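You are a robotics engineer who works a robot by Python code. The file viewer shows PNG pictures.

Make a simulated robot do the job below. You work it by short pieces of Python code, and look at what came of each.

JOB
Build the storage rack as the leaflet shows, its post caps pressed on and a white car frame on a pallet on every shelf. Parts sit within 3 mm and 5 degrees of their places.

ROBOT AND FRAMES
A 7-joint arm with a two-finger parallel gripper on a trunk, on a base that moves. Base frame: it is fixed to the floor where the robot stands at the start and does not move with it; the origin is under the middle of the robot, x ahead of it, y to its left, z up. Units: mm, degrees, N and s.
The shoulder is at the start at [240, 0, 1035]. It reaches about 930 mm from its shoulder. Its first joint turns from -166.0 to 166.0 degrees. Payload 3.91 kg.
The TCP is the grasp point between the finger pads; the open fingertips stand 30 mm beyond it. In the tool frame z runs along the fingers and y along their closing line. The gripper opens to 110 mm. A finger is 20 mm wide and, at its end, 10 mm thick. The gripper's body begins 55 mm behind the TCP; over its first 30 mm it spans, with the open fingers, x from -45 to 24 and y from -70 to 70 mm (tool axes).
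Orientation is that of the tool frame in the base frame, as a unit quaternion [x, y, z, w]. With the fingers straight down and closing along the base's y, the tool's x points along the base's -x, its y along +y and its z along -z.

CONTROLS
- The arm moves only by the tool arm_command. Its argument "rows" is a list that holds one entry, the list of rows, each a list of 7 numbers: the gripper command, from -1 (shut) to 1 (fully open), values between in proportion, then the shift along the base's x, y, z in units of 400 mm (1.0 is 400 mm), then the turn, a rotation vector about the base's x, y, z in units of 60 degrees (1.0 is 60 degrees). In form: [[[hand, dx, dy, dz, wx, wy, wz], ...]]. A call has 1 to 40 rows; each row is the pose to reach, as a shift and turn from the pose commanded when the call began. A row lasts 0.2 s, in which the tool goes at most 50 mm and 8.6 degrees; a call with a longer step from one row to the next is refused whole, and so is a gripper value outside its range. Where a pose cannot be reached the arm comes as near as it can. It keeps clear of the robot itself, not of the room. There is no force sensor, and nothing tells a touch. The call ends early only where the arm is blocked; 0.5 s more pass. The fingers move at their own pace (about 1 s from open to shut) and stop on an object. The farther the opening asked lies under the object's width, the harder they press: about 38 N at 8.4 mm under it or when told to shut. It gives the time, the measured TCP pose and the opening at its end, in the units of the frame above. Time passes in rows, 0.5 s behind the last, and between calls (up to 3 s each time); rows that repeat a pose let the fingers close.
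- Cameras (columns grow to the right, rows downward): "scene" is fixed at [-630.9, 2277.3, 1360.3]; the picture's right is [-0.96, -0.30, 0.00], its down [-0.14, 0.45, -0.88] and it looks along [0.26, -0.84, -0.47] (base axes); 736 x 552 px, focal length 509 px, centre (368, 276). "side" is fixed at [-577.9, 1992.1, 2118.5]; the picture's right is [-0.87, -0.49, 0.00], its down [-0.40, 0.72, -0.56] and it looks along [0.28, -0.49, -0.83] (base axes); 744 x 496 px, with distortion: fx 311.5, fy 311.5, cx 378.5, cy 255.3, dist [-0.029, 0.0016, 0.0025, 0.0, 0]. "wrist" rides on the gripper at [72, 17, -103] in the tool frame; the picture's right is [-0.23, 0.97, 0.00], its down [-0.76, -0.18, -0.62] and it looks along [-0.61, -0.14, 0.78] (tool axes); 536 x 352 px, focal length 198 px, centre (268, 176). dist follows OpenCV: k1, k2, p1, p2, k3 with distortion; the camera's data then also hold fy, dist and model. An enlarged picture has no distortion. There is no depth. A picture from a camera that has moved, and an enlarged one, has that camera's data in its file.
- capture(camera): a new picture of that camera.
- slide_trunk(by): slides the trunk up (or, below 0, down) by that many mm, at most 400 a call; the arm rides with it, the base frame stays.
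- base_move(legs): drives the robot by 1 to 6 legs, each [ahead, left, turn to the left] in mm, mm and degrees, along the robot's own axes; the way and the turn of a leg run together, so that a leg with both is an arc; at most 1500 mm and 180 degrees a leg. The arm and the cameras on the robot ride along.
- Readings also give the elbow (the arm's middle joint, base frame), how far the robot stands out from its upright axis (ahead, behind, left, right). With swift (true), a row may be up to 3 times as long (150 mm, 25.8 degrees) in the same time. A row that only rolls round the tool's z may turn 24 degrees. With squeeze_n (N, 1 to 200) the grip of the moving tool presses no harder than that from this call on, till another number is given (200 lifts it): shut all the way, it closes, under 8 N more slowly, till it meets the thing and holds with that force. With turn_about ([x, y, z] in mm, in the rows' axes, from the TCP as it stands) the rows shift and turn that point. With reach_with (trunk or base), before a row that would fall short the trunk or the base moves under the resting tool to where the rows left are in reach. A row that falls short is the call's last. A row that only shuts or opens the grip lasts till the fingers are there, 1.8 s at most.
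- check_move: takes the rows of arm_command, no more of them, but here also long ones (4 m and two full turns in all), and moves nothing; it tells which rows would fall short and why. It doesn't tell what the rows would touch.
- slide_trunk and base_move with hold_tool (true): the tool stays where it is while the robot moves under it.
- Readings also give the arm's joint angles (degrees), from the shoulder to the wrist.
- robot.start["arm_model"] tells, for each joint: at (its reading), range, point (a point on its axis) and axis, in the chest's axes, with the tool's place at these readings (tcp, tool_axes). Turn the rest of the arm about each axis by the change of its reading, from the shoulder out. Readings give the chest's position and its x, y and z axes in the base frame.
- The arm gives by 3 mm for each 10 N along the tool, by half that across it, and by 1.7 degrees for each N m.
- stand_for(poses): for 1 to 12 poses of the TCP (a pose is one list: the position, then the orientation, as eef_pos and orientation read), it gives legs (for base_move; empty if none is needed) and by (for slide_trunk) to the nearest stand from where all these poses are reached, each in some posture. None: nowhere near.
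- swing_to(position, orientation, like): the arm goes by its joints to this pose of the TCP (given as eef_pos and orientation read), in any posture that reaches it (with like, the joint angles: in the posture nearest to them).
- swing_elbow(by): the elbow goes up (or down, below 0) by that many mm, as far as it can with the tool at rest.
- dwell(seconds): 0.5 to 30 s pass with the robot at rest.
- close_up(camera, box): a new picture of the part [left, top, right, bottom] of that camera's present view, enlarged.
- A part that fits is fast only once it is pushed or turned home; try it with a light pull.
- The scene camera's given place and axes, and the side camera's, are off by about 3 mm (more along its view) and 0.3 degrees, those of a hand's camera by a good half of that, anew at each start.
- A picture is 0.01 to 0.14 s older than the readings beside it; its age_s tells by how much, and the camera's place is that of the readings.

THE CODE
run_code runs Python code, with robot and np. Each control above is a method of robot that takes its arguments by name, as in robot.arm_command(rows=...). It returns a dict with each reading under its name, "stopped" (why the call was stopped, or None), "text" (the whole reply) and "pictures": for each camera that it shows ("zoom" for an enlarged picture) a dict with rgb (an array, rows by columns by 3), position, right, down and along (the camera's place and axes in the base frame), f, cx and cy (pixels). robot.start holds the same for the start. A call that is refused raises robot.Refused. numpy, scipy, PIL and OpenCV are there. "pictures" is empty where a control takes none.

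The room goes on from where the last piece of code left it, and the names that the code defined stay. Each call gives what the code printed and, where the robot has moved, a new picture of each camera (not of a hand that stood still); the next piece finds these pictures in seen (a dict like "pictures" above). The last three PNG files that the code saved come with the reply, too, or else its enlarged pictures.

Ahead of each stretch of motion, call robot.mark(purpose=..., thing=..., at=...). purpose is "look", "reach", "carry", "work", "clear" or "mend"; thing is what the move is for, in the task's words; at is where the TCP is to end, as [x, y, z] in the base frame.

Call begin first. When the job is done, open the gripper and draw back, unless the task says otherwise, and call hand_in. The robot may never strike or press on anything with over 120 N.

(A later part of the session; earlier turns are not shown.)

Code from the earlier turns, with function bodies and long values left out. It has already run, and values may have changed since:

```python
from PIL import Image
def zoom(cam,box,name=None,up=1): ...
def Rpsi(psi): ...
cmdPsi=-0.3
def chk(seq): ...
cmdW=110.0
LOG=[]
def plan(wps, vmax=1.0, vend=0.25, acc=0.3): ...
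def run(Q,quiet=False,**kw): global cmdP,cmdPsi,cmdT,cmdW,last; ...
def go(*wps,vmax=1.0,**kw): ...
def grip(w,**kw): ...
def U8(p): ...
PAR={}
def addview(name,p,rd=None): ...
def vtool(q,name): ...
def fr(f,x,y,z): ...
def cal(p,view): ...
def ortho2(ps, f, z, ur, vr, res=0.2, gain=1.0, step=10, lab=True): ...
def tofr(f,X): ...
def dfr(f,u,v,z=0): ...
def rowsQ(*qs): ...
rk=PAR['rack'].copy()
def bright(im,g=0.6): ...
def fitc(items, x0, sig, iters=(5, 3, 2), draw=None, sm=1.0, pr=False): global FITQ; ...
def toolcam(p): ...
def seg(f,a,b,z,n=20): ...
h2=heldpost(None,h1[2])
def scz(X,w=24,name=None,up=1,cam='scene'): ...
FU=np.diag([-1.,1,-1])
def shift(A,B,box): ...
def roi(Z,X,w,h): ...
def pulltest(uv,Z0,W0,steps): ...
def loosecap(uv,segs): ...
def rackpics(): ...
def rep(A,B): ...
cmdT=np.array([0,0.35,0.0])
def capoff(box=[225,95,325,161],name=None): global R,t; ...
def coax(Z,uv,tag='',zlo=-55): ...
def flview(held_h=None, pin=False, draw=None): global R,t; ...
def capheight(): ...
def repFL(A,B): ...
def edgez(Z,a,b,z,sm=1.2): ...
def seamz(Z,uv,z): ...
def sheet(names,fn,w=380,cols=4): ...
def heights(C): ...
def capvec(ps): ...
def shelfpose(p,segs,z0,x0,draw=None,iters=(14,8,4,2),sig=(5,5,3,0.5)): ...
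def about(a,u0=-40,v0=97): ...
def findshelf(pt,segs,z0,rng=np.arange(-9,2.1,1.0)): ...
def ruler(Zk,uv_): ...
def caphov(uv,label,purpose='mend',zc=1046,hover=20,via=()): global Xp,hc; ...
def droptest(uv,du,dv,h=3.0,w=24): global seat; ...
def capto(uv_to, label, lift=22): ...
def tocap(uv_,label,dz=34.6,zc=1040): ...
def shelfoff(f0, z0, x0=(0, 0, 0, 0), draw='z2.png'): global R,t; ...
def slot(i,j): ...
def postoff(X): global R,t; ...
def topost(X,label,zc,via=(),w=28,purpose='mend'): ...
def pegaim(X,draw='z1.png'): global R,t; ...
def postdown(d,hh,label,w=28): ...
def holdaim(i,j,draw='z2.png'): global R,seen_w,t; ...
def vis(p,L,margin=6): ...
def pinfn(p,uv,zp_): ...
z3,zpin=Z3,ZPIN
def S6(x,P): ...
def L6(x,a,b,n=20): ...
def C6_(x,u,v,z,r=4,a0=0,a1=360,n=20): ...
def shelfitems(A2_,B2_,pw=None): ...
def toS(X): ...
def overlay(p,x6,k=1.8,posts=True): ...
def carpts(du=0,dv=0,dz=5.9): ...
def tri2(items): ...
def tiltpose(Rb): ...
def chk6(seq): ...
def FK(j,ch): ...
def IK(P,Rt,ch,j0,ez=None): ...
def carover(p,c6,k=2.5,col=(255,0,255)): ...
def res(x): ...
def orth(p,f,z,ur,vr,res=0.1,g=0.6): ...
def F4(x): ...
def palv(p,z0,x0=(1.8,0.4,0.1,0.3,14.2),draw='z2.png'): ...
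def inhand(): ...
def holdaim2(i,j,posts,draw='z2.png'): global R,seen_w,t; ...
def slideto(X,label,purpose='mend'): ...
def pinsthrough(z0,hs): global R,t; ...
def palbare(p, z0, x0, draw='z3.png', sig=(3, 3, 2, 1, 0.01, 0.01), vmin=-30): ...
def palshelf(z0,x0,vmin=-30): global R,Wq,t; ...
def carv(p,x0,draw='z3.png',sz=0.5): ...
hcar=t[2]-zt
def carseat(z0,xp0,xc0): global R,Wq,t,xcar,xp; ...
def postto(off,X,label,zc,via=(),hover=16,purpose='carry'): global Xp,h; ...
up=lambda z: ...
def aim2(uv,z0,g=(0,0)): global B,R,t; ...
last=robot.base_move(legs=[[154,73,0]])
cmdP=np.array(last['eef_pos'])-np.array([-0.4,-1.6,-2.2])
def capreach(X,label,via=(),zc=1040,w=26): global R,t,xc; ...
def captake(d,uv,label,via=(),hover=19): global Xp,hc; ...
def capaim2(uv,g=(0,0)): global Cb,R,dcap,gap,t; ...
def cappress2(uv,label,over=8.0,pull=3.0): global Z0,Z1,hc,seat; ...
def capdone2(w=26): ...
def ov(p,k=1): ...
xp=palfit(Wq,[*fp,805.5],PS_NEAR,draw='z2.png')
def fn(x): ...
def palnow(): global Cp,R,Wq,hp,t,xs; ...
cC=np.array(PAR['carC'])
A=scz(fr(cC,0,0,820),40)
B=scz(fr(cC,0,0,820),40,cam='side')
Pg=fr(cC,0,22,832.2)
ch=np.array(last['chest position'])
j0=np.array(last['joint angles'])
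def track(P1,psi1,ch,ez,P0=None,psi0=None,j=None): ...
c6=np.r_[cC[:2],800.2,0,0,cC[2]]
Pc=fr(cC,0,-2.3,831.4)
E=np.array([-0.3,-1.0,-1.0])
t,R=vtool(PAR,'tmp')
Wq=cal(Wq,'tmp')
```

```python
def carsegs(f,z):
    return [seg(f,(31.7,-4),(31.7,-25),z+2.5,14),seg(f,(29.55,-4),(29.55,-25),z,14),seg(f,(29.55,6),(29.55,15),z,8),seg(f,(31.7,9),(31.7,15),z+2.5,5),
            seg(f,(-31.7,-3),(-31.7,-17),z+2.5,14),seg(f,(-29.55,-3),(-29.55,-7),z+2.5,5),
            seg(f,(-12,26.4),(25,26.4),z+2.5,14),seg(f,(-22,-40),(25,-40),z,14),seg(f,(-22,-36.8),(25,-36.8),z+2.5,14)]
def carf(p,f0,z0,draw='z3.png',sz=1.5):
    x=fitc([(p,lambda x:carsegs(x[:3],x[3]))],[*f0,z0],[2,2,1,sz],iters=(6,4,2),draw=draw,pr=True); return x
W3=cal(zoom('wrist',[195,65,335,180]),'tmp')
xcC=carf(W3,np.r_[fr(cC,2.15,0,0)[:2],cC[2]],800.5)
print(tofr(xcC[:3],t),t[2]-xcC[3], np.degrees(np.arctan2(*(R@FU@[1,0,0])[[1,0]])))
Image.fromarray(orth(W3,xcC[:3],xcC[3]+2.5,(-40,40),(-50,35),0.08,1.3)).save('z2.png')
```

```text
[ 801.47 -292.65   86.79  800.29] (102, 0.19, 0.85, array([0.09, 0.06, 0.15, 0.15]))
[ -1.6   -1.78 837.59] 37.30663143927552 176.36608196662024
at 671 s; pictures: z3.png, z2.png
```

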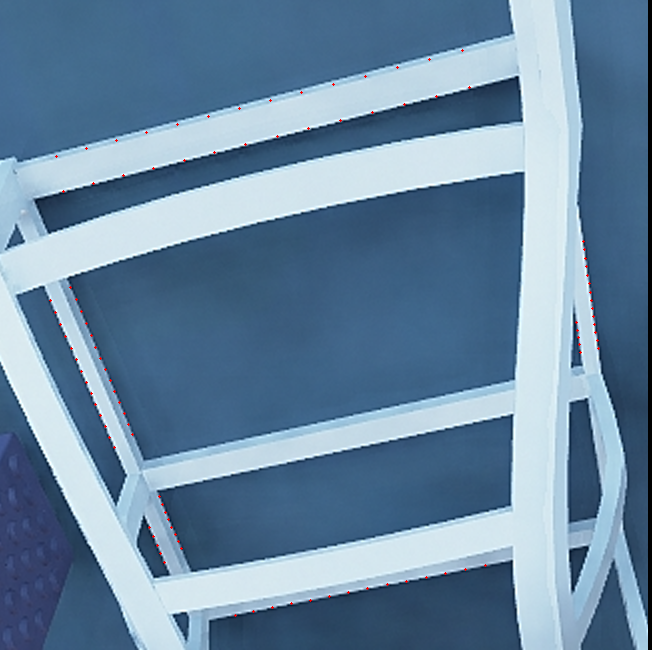

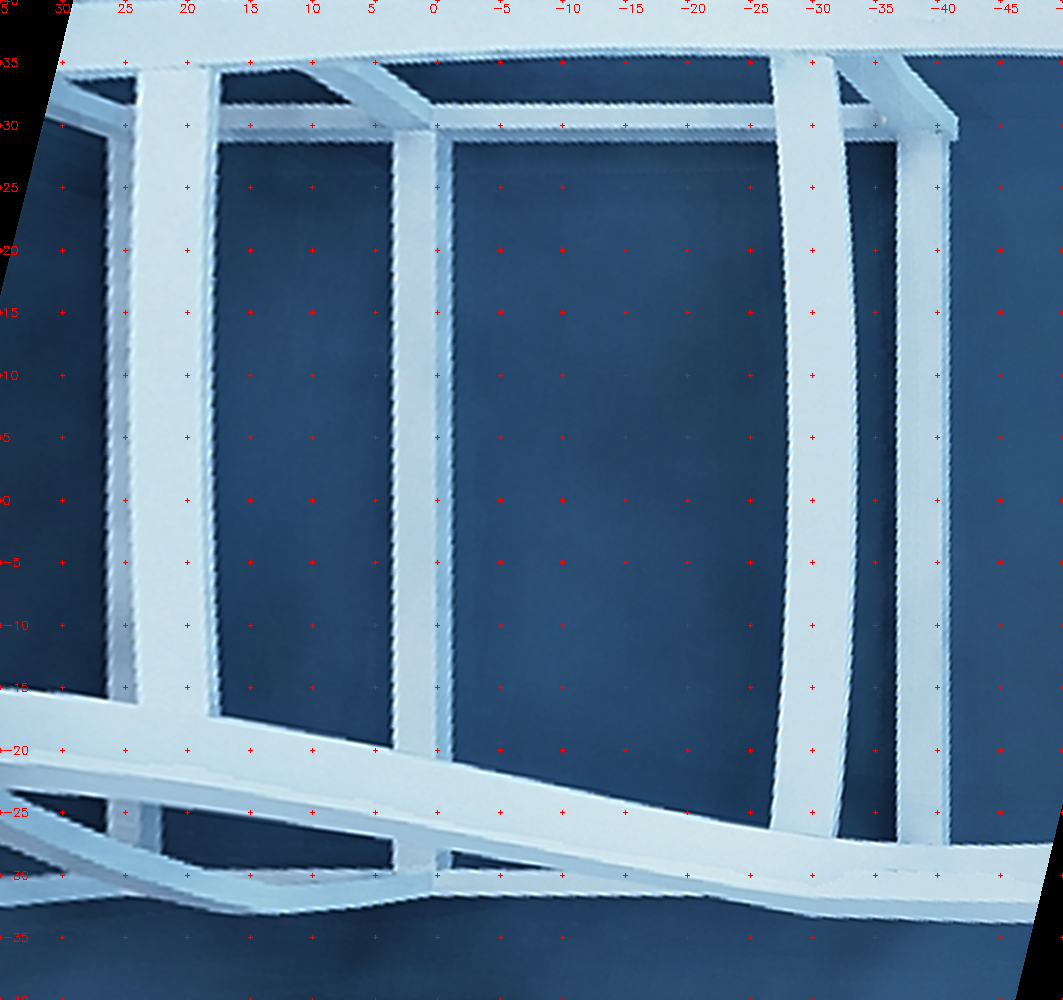

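```python
def carsegs(f,z):
    return [seg(f,(31.7,-4),(31.7,-25),z+2.5,14),seg(f,(29.55,-4),(29.55,-25),z,14),seg(f,(29.55,6),(29.55,15),z,8),seg(f,(31.7,9),(31.7,15),z+2.5,5),
            seg(f,(-31.7,-3),(-31.7,-17),z+2.5,14),seg(f,(-29.55,-3),(-29.55,-7),z+2.5,5),
            seg(f,(-12,26.4),(25,26.4),z+2.5,12),seg(f,(-22,-40.4),(25,-40.4),z,12),seg(f,(-22,-36.8),(25,-36.8),z+2.5,12),seg(f,(-16,3.55),(25,3.55),z+2.5,12)]
def heldcar(x0=(0,-2.3,0,-31.3),draw='z3.png'):
    # car frame in the upright tool frame
    p=toolcam(zoom('wrist',[195,65,335,180]))
    return fitc([(p,lambda x:carsegs(x[:3],x[3]))],x0,[2,2,1,1.5],iters=(6,4,2),draw=draw,pr=True)
h0=heldcar((1.8,-1.6,-89.6,-37.3))
Pg=cmdP+dfr(xcC[:3],1.5,-0.4,-5.9)
Q=plan([dict(P=Pg,psi=-183.5,v=0.07)]); run(Q)
h1=heldcar((2.3,0,-90,-31.4))
assert -32.3<h1[3]<-30.5 and abs(h1[1])<1.2
grip(58.5)
h2=heldcar(h1)
robot.mark(purpose='carry',thing='white car frame, onto the top pallet',at=[float(rk[0]),float(rk[1]+2),float(z3+37)])
go(dict(P=cmdP+[0,0,14],v=0.15))
h3=heldcar(h2)
```

```text
[  1.69  -1.89 -89.48 -37.34] (108, 0.2, 0.99, array([0.07, 0.06, 0.13, 0.16]))
t=671.8 n=2 cmd [ 804.3  -292.39  834.1 ] psi -183.50 | err [ 0.3  -2.71 -1.6 ] rot [-0.33  0.35  0.29] w=84.4 elbow [459.2, -204.7, 1106.8] j [101.1, 84.1, -100.7, 92.2, -96.8, 79.9, -4.9] 
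[  2.54  -1.41 -89.86 -32.09] (108, 0.2, 0.99, array([0.07, 0.05, 0.13, 0.15]))
Traceback (most recent call last):
  File "code276", line 13, in <module>
    assert -32.3<h1[3]<-30.5 and abs(h1[1])<1.2
           ^^^^^^^^^^^^^^^^^^^^^^^^^^^^^^^^^^^^
AssertionError
at 672 s; pictures: scene, wrist, side, z3.png
```

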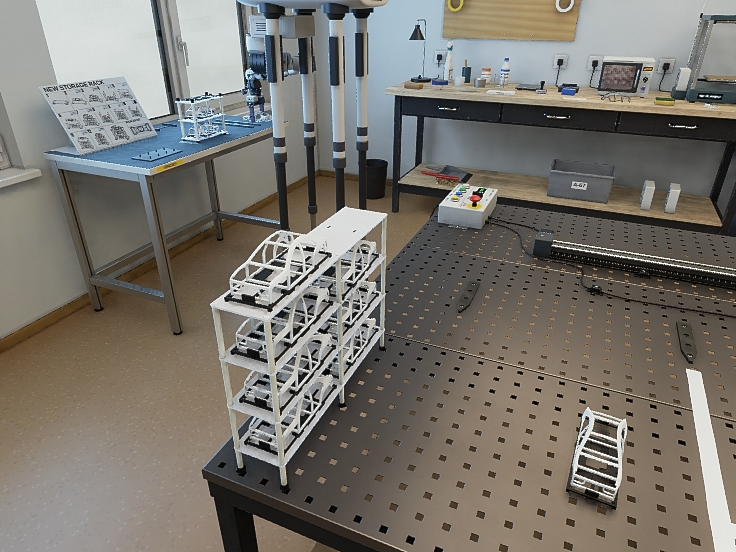

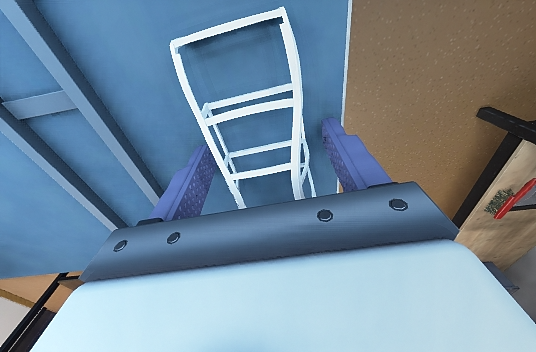

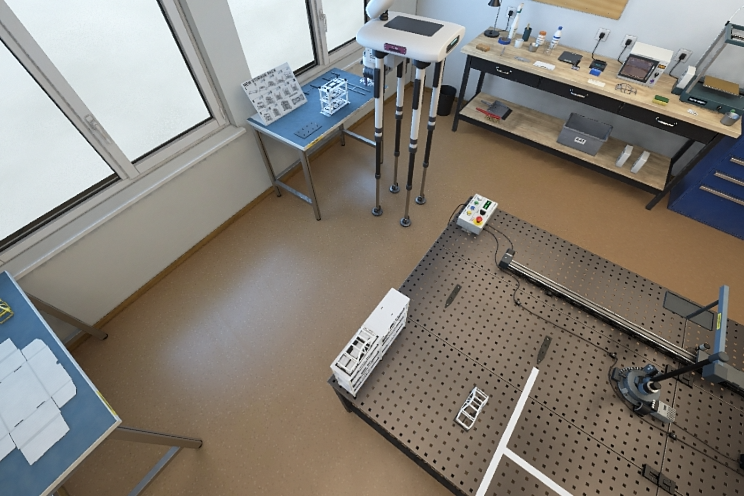

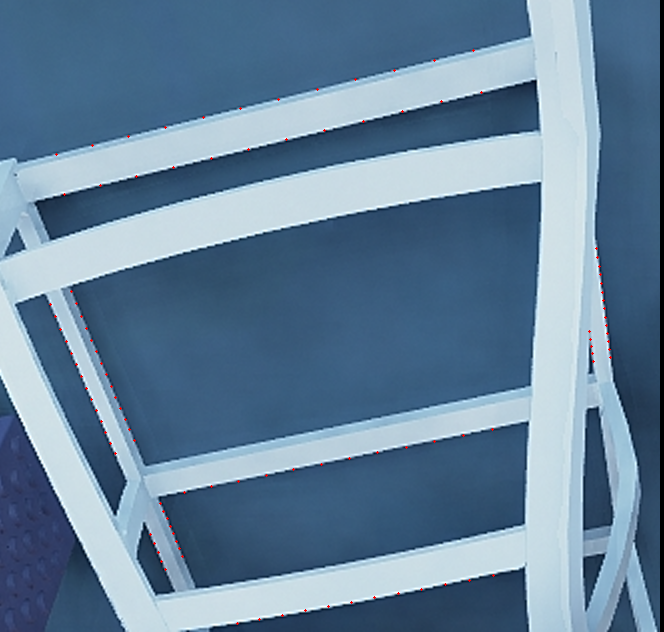

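```python
robot.mark(purpose='reach',thing='white car frame for the top shelf',at=list(map(float,fr(xcC[:3],0,-2.4,831.5))))
P0=cmdP+dfr(xcC[:3],1.2,0,-0.8)
run(rowsQ((P0,76),(P0,58.5)))
h2=heldcar((2.5,0,-90,-31.3))
assert 61<last['gripper_width']<64.5 and h2[3]<-30.3
robot.mark(purpose='carry',thing='white car frame, onto the top pallet',at=[float(rk[0]),float(rk[1]+2),float(z3+37)])
go(dict(P=cmdP+[0,0,14],v=0.15))
h3=heldcar(h2)
```

```text
t=672.5 n=2 cmd [ 804.37 -291.19  833.3 ] psi -183.50 | err [ 0.13 -1.11 -1.7 ] rot [-0.34  0.24  0.41] w=62.6 elbow [459.1, -207.5, 1108.4] j [101.2, 84.0, -100.8, 92.6, -97.0, 79.8, -4.6] 
[  1.93  -0.07 -89.95 -31.3 ] (108, 0.2, 0.97, array([0.07, 0.05, 0.13, 0.14]))
t=673.4 n=2 cmd [ 804.37 -291.19  847.3 ] psi -183.50 | err [-1.57 -2.91 -0.4 ] rot [-0.34  0.12  0.29] w=62.6 elbow [459.5, -209.0, 1108.7] j [101.5, 83.9, -99.0, 93.0, -97.0, 81.6, -4.7] 
[  1.93  -0.06 -89.95 -31.3 ] (108, 0.2, 0.96, array([0.07, 0.05, 0.13, 0.15]))
at 673 s; pictures: scene, wrist, side, z3.png
```

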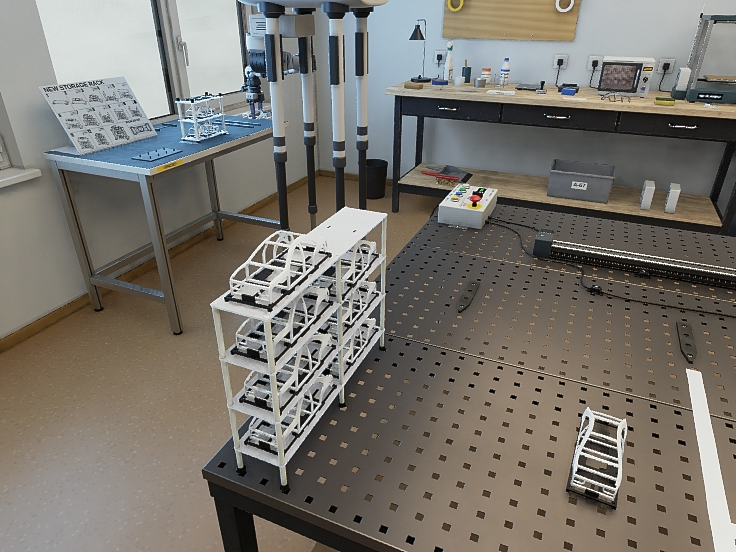

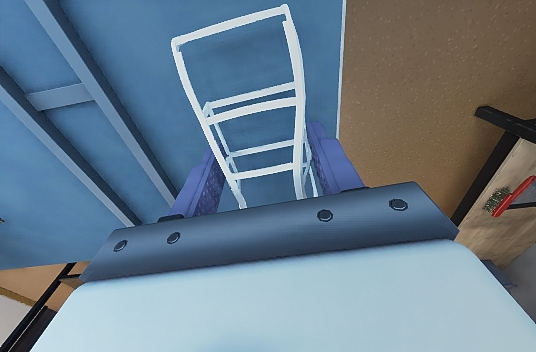

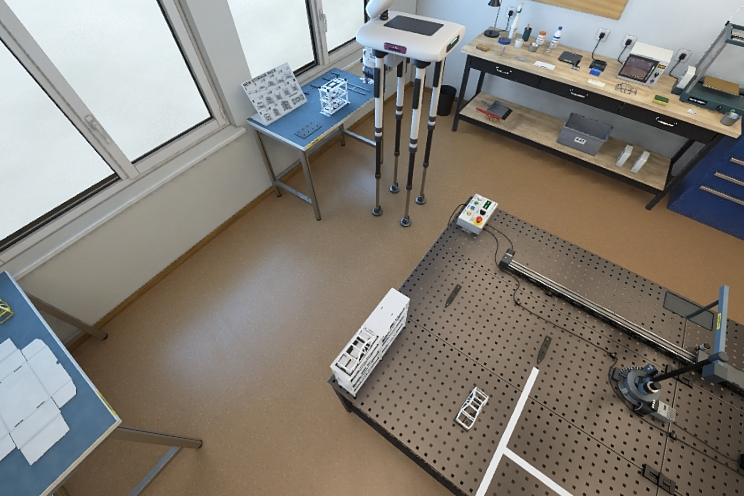

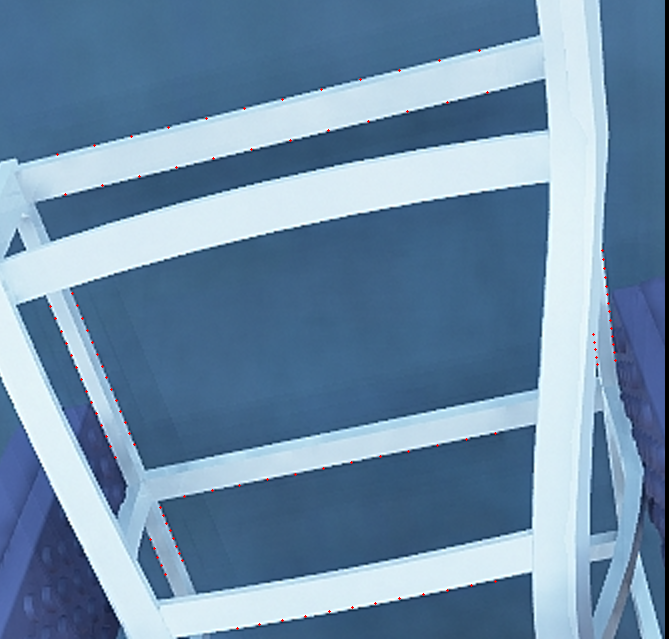

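```python
E=np.array([0.3,0.3,-0.8])
Ph=fr(rk,0,0.3+4.3-h3[0],z3+6.2-h3[3]+11)-E
go(dict(P=cmdP+[0,8,55],v=0.5,r=30),dict(P=[818,-125,1054],psi=-238,r=60,v=0.75),dict(P=np.r_[Ph[:2],1052],psi=-276.75,r=12,v=0.7),dict(P=Ph,v=0.18))
h4=heldcar(h3)
Wq=zoom('wrist',[150,0,370,205],'z1.png',2); addview('tmp',Wq,last); t,R=vtool(PAR,'tmp'); Wq=cal(Wq,'tmp'); print(tofr(rk,t))
Image.fromarray(bright(ortho2([Wq],rk,z3+6.2,(-55,55),(-100,80),0.125),0.6)).save('z2.png')
```

```text
t=678.1 n=22 cmd [ 844.67  155.54 1027.21] psi -276.75 | err [-1.27 -0.64 -1.71] rot [0.1  0.24 0.43] w=62.6 elbow [655.9, -153.2, 1275.1] j [67.8, 110.6, -84.3, 132.1, -70.5, 80.4, 159.6] 
[  1.9   -0.08 -89.93 -31.38] (105, 0.19, 0.98, array([0.07, 0.06, 0.13, 0.15]))
[  -1.24    1.67 1025.6 ]
at 678 s; pictures: scene, wrist, side, z3.png, z1.png, z2.png
```

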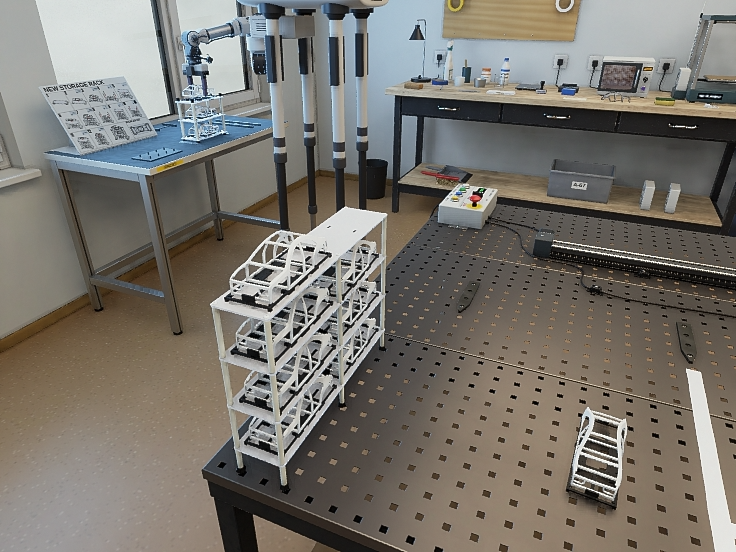

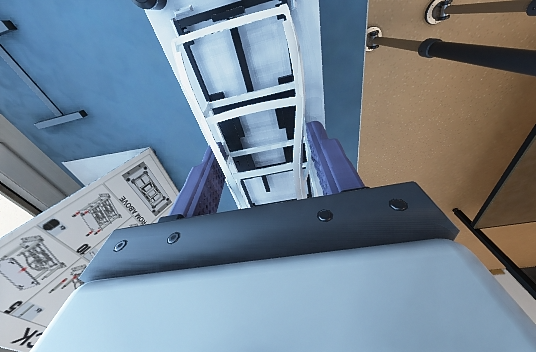

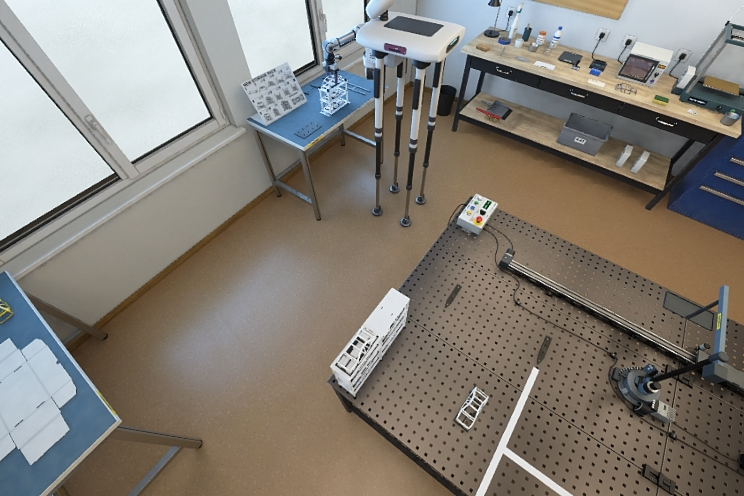

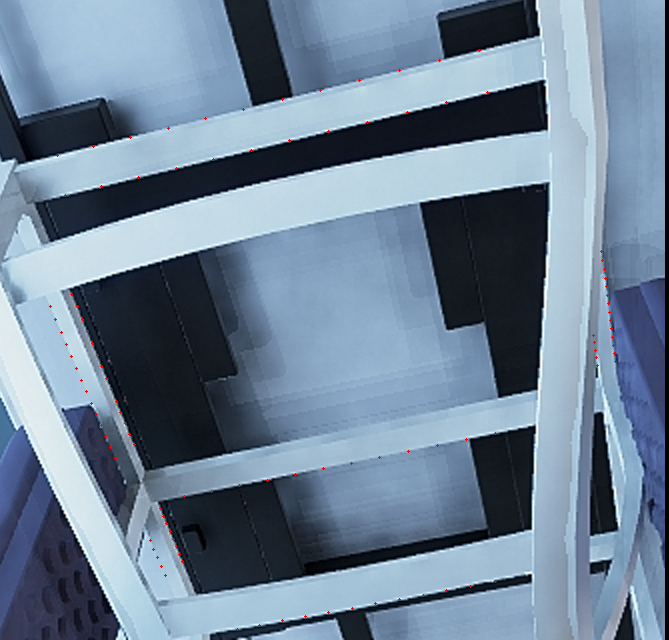

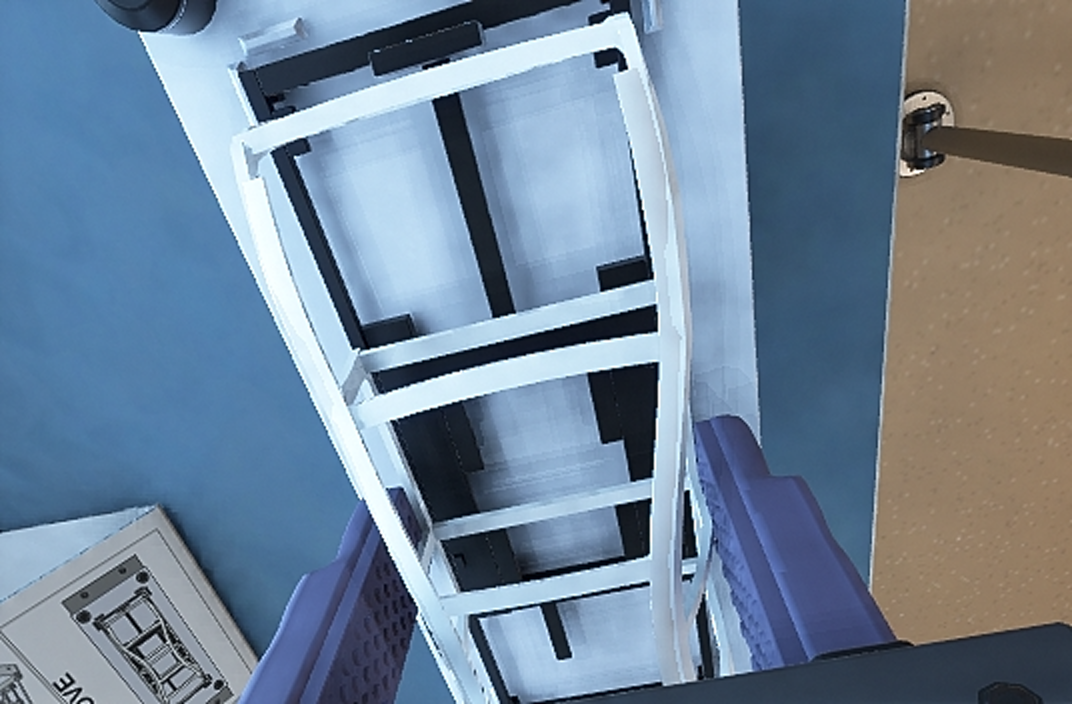

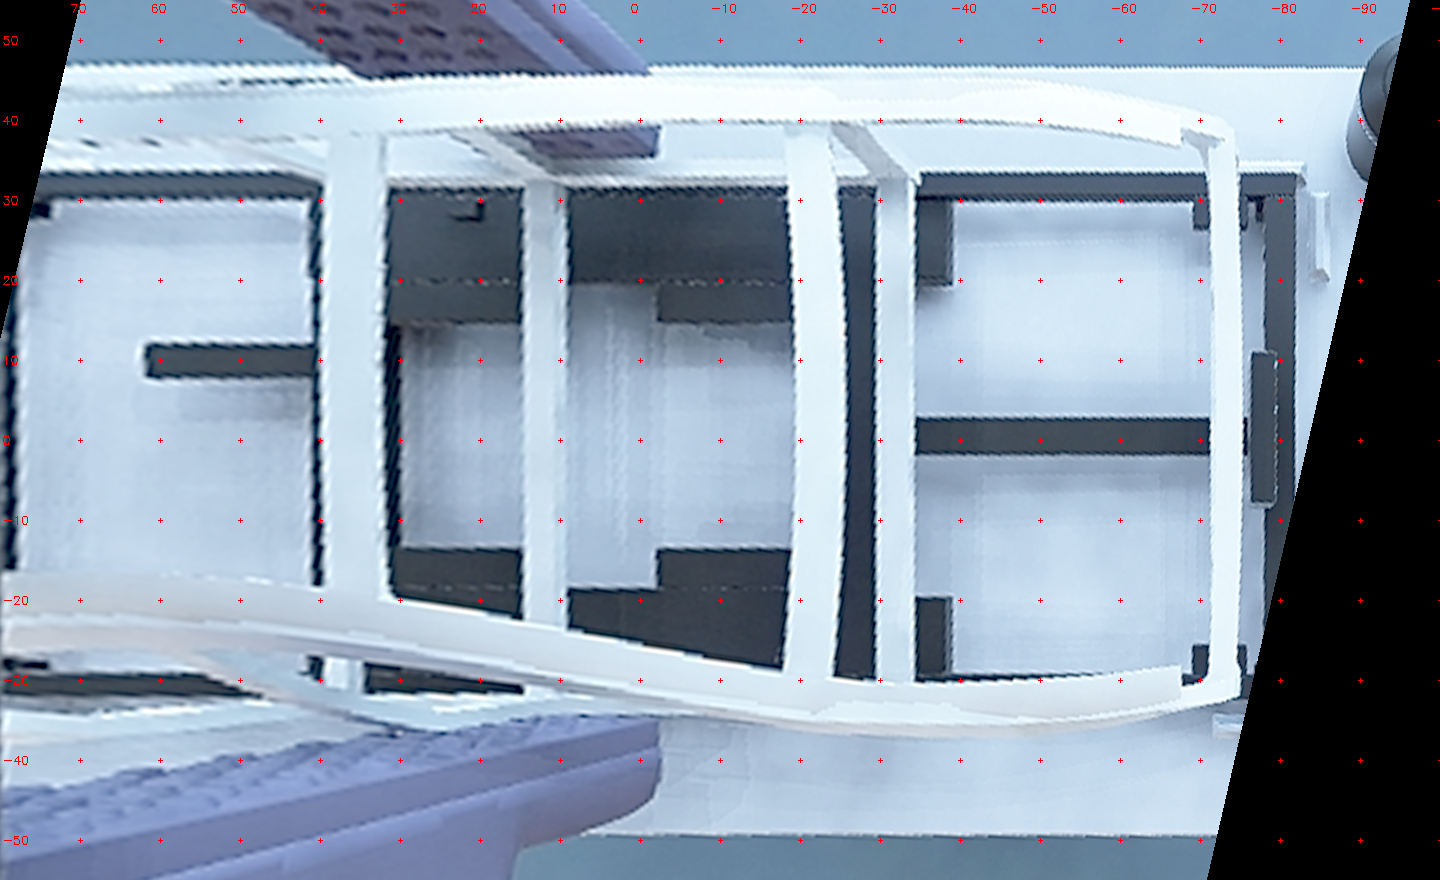

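```python
def palsegsF(f,z):
    return [seg(f,(32.9,-40),(32.9,-68),z,16),seg(f,(-14.33,-5),(-14.33,-17),z,10),seg(f,(14.33,-5),(14.33,-17),z-2.8,10),seg(f,(-14.33,16),(-14.33,27),z,8),seg(f,(14.33,16),(14.33,27),z-2.8,8),
            seg(f,(2.1,-40),(2.1,-68),z,12),seg(f,(-2.1,-40),(-2.1,-68),z-2.8,12),seg(f,(12,-82.9),(29,-82.9),z,10),seg(f,(12,-79.3),(25,-79.3),z-2.8,8)]
def seatF(xp0,z0=z3,hc_=None):
    global Wq,t,R,xp,hcar
    hcar=heldcar(h3 if hc_ is None else hc_)
    Wq=zoom('wrist',[180,0,340,180]); addview('tmp',Wq,last); Wq=cal(Wq,'tmp'); t,R=vtool(PAR,'tmp')
    xp=fitc([(Wq,lambda x:palsegsF(F4(x),z0+5.8+x[3]))],np.r_[xp0[:3],0.4],[2,2,1,0.7],iters=(6,3,2),draw='z2.png',pr=True)
    C=t+R@FU@np.array([h3[0],h3[1],h3[3]]); a=R@FU@np.array([np.cos(np.radians(h3[2])),np.sin(np.radians(h3[2])),0]); b=R@FU@np.array([-np.sin(np.radians(h3[2])),np.cos(np.radians(h3[2])),0])
    q=tofr(F4(xp),C); e=np.array([q[0],q[1]-4.3,np.degrees(np.arctan2(a[1],a[0]))-rk[2]-xp[2],q[2]-z0-5.8-xp[3]])
    print('car - seat: u %.2f v %.2f yaw %.2f height %.2f'%tuple(e),'roll',np.degrees(a[2]).round(2),'pitch',np.degrees(b[2]).round(2)); return e
e=seatF([0.7,1.1,0])
Image.fromarray(orth(Wq,F4(xp),z3+5.8+xp[3],(-40,40),(-90,35),0.09,0.5)).save('z1.png')
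```

```text
[  1.9   -0.08 -89.93 -31.37] (105, 0.19, 0.98, array([0.07, 0.05, 0.13, 0.15]))
[ 0.82  1.08 -0.22  0.43] (94, 0.2, 0.99, array([0.09, 0.1 , 0.11, 0.4 ]))
car - seat: u -2.16 v -1.77 yaw 0.34 height 10.16 roll -0.28 pitch 0.04
at 678 s; pictures: z3.png, z2.png, z1.png
```

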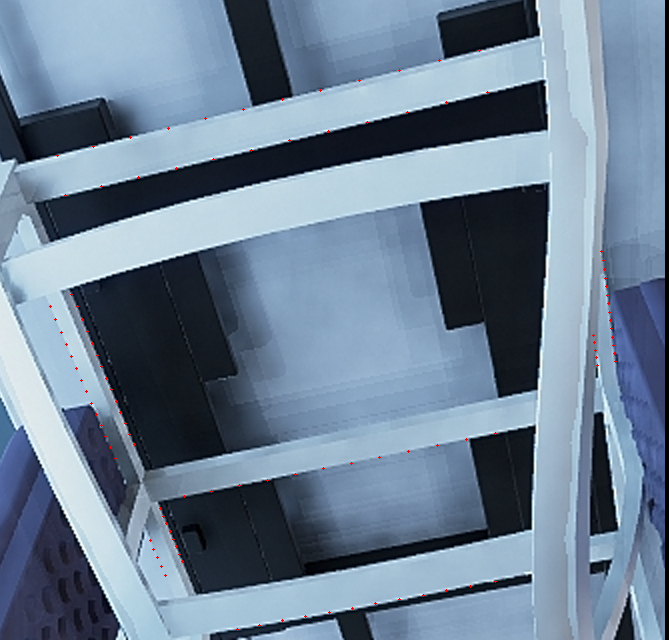

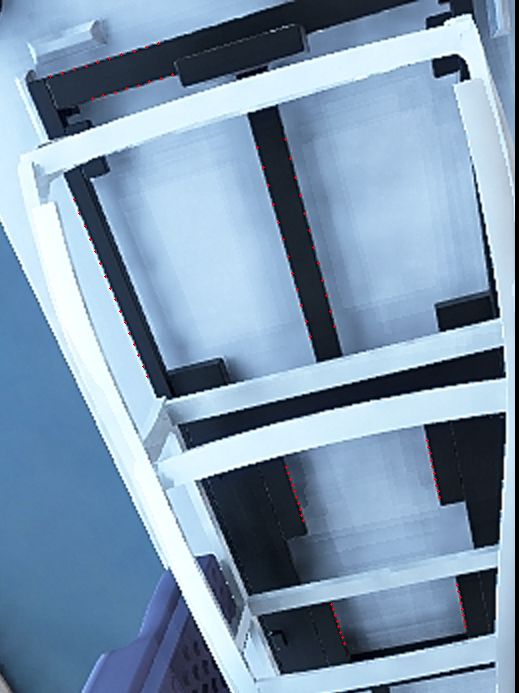

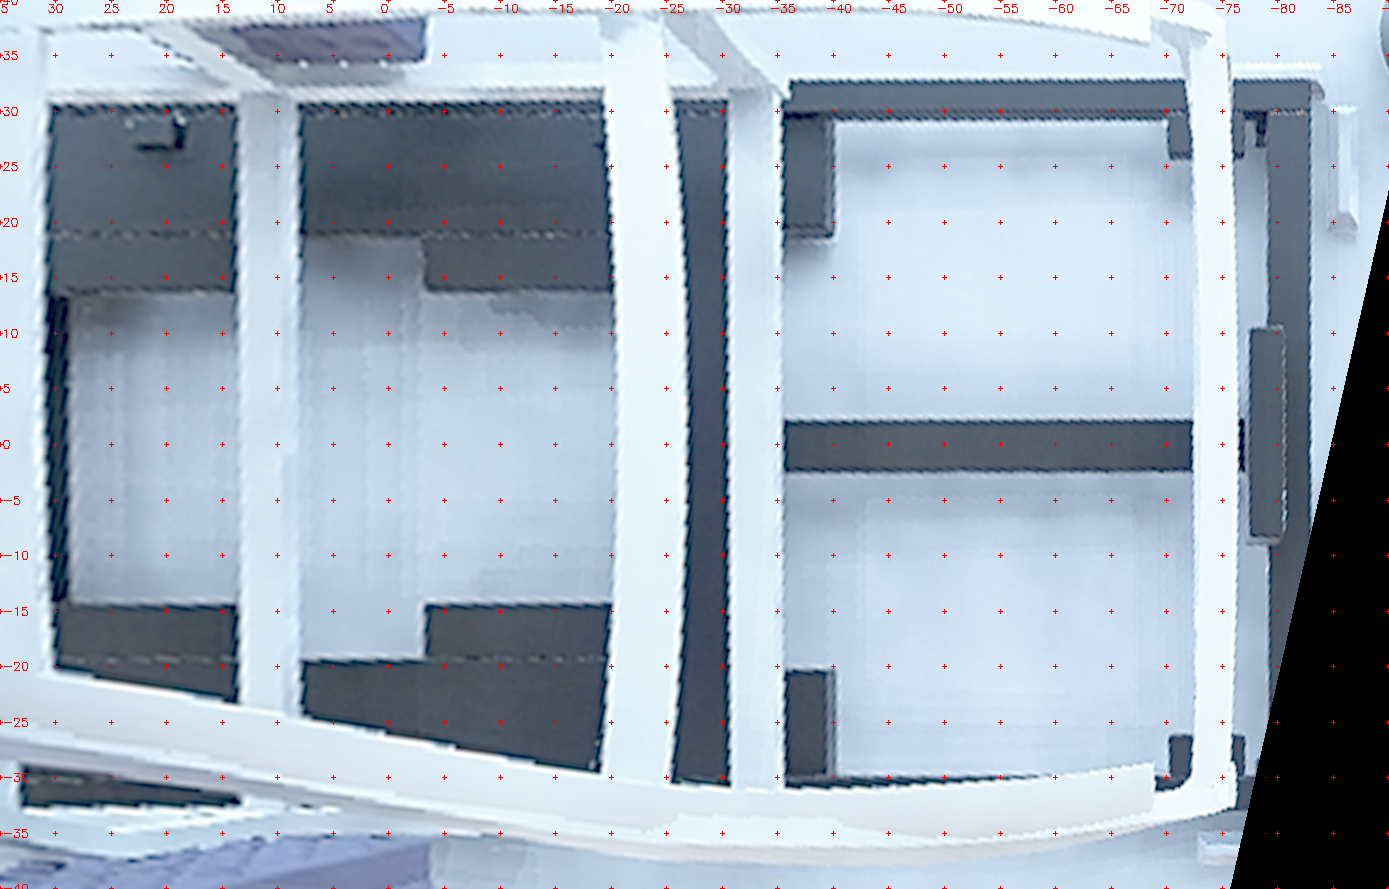

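```python
P1=cmdP+dfr(rk,-e[0],-e[1],-5.4); ps=cmdPsi-e[2]*0.9
run(np.array([np.r_[cmdP+dfr(rk,-e[0]*0.7,-e[1]*0.7,-2.2),ps,cmdT,cmdW],np.r_[P1,ps,cmdT,cmdW]]))
e=seatF(xp)
```

```text
t=678.9 n=2 cmd [ 847.02  157.05 1021.81] psi -277.06 | err [-1.72 -0.65 -1.11] rot [0.02 0.32 0.25] w=62.6 elbow [658.1, -148.8, 1277.7] j [67.3, 110.5, -85.2, 131.9, -71.2, 80.0, 160.2] 
[  1.88  -0.06 -89.94 -31.31] (106, 0.19, 0.98, array([0.07, 0.05, 0.13, 0.15]))
[ 0.14  1.33 -0.12  0.23] (94, 0.24, 1.0, array([0.09, 0.08, 0.11, 0.41]))
car - seat: u 0.07 v -0.77 yaw -0.19 height 5.59 roll -0.37 pitch -0.05
at 679 s; pictures: scene, wrist, side, z3.png, z2.png
```

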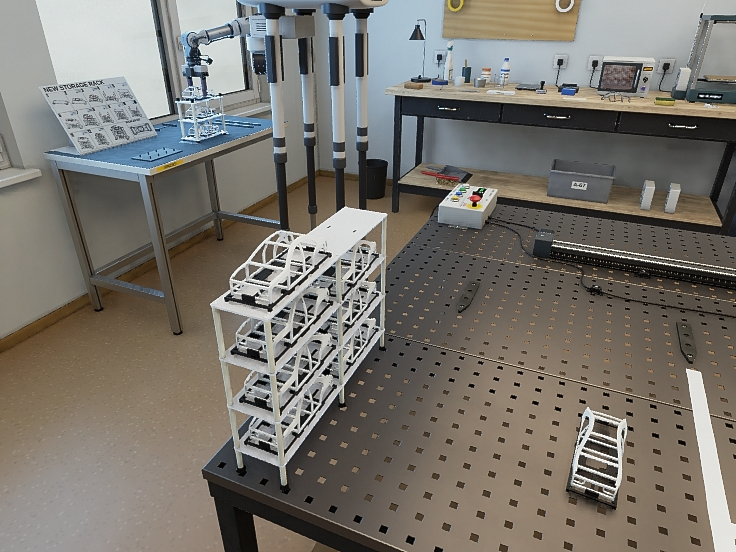

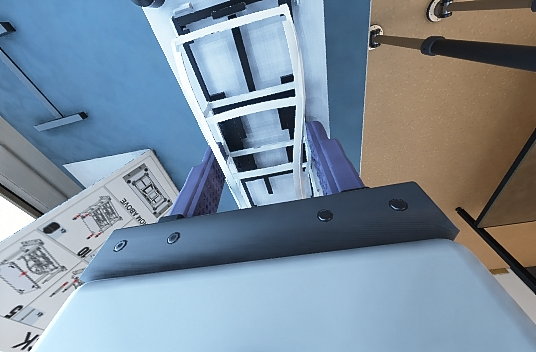

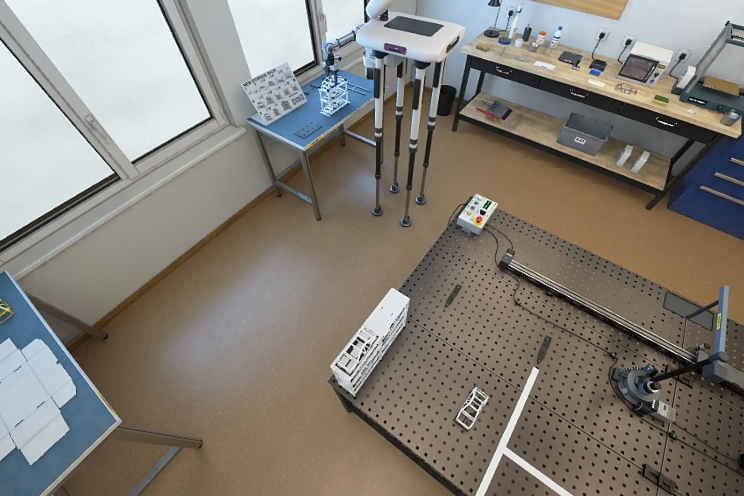

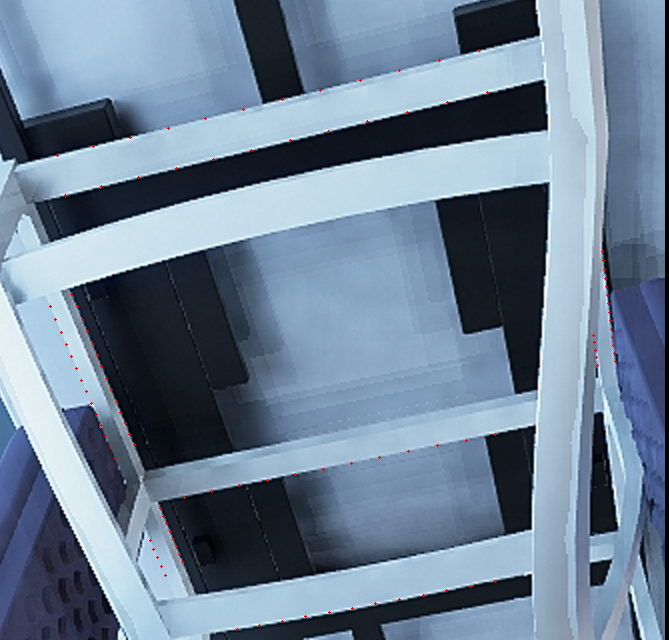

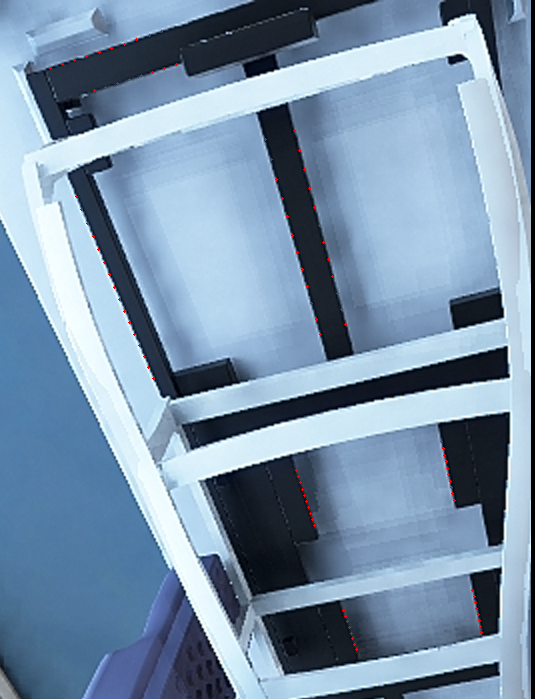

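```python
P1=cmdP.copy()
run(rowsQ(*[(P1+dfr(rk,0,dv,dz),cmdW) for dv,dz in((0.4,-1.6),(0.6,-3.0),(0.6,-4.3),(0.6,-5.5))]))
e=seatF(xp)
A=scz(fr(rk,0,45,z3+15),28); B=scz(fr(rk,-30,-45,z3+15),28); Image.fromarray(bright(np.hstack([U8(A),U8(B)]),0.8)).save('z1.png')
```

```text
t=679.9 n=4 cmd [ 847.09  157.65 1016.31] psi -277.06 | err [ 0.51 -1.95  2.19] rot [0.19 0.48 0.25] w=62.6 elbow [661.5, -147.9, 1275.5] j [66.9, 110.2, -85.9, 131.7, -71.4, 79.7, 160.2] 
[  1.89  -0.06 -89.94 -31.34] (105, 0.18, 0.99, array([0.07, 0.05, 0.13, 0.14]))
[ 0.94  0.11 -0.1   0.84] (94, 0.22, 0.98, array([0.09, 0.1 , 0.1 , 0.42]))
car - seat: u 0.79 v 0.43 yaw -0.23 height 2.88 roll -0.52 pitch 0.16
at 680 s; pictures: scene, wrist, side, z3.png, z2.png, z1.png
```

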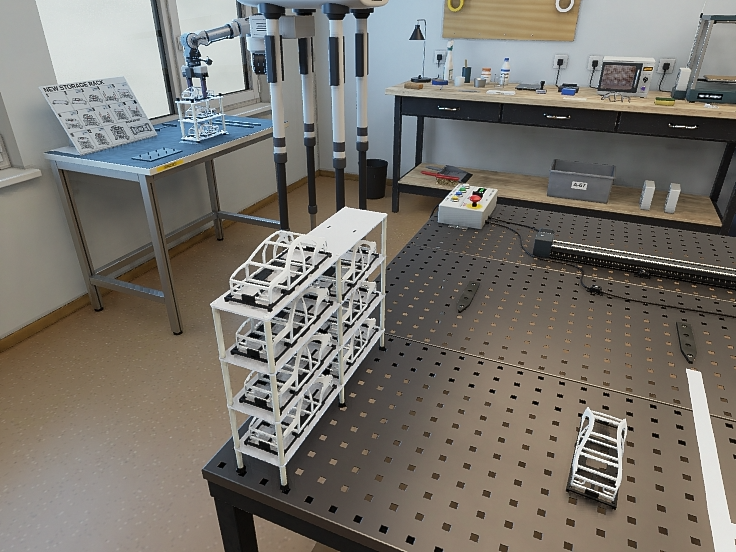

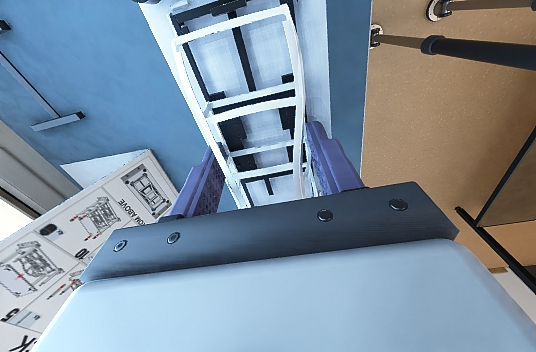

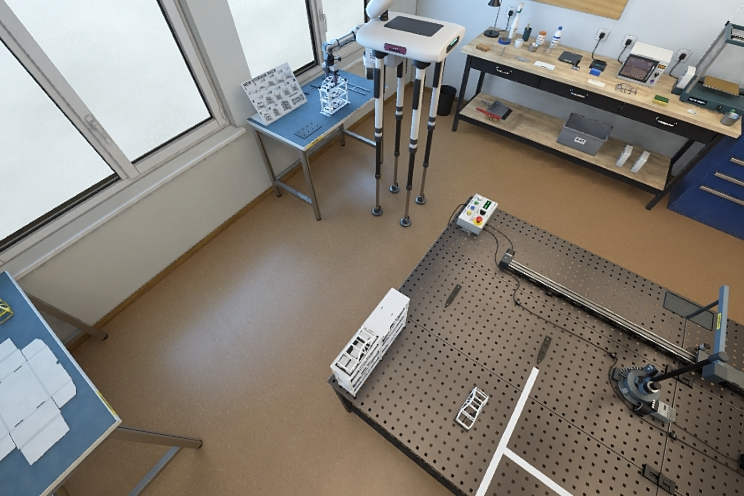

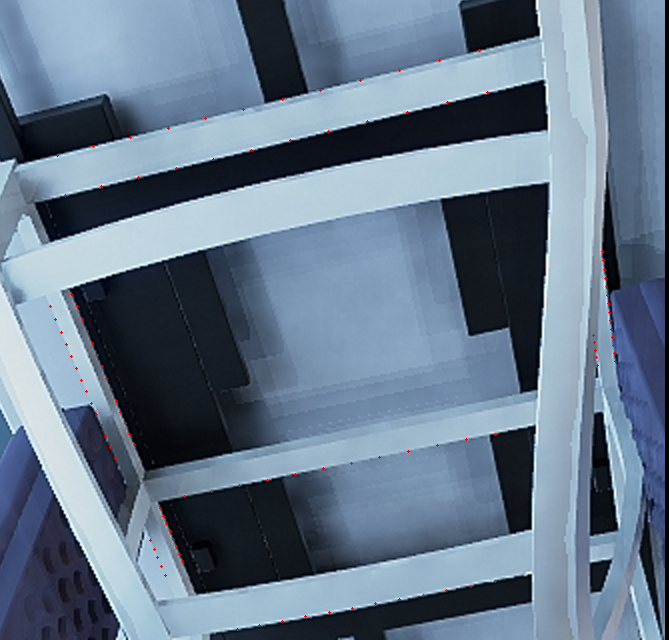

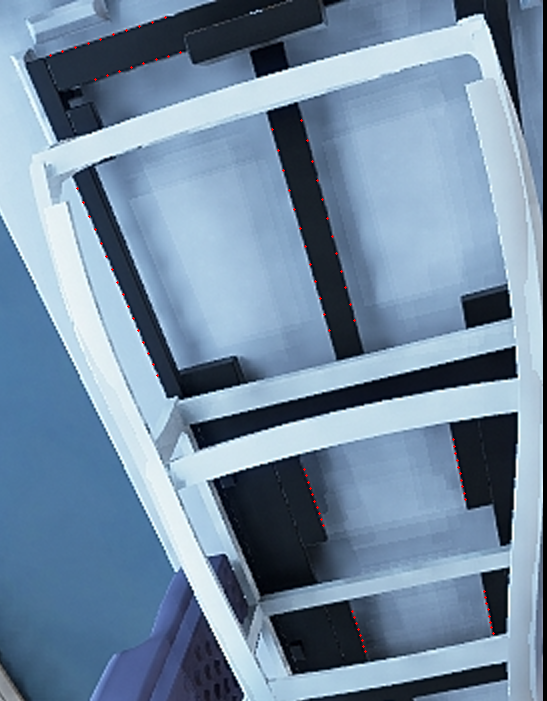

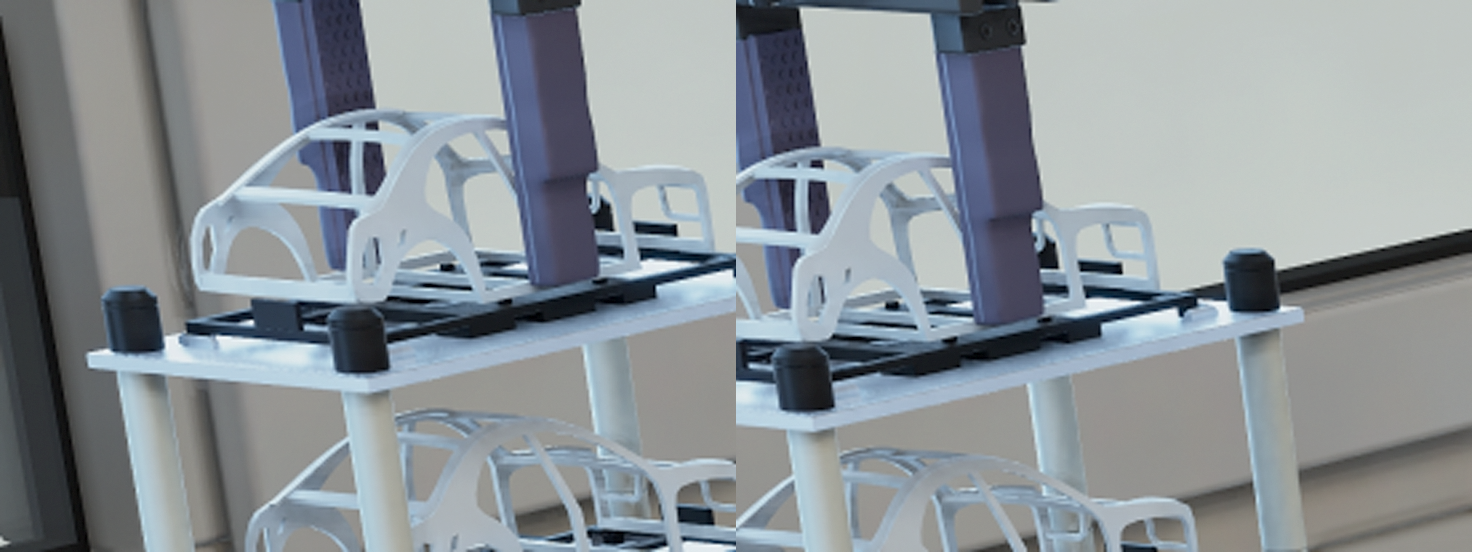

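```python
robot.mark(purpose='mend',thing='white car frame, eased off a pallet stud',at=[float(rk[0]),float(rk[1]+2),float(z3+37)])
P2=cmdP+dfr(rk,-0.8,-0.2,3.6)
run(rowsQ((cmdP+[0,0,2.6],cmdW),(P2,cmdW)))
e=seatF(xp)
```

```text
t=680.4 n=2 cmd [ 846.27  157.54 1019.91] psi -277.06 | err [ 1.23 -1.74 -1.31] rot [0.12 0.56 0.25] w=62.6 elbow [657.7, -148.6, 1276.6] j [66.9, 110.3, -85.8, 131.7, -71.4, 79.7, 160.3] 
[  1.89  -0.06 -89.96 -31.32] (105, 0.19, 0.99, array([0.07, 0.05, 0.13, 0.14]))
[ 0.85  0.14 -0.1   0.95] (94, 0.24, 0.97, array([0.09, 0.1 , 0.1 , 0.43]))
car - seat: u 0.79 v 0.44 yaw -0.23 height 2.90 roll -0.52 pitch 0.09
at 680 s; pictures: scene, wrist, side, z3.png, z2.png
```

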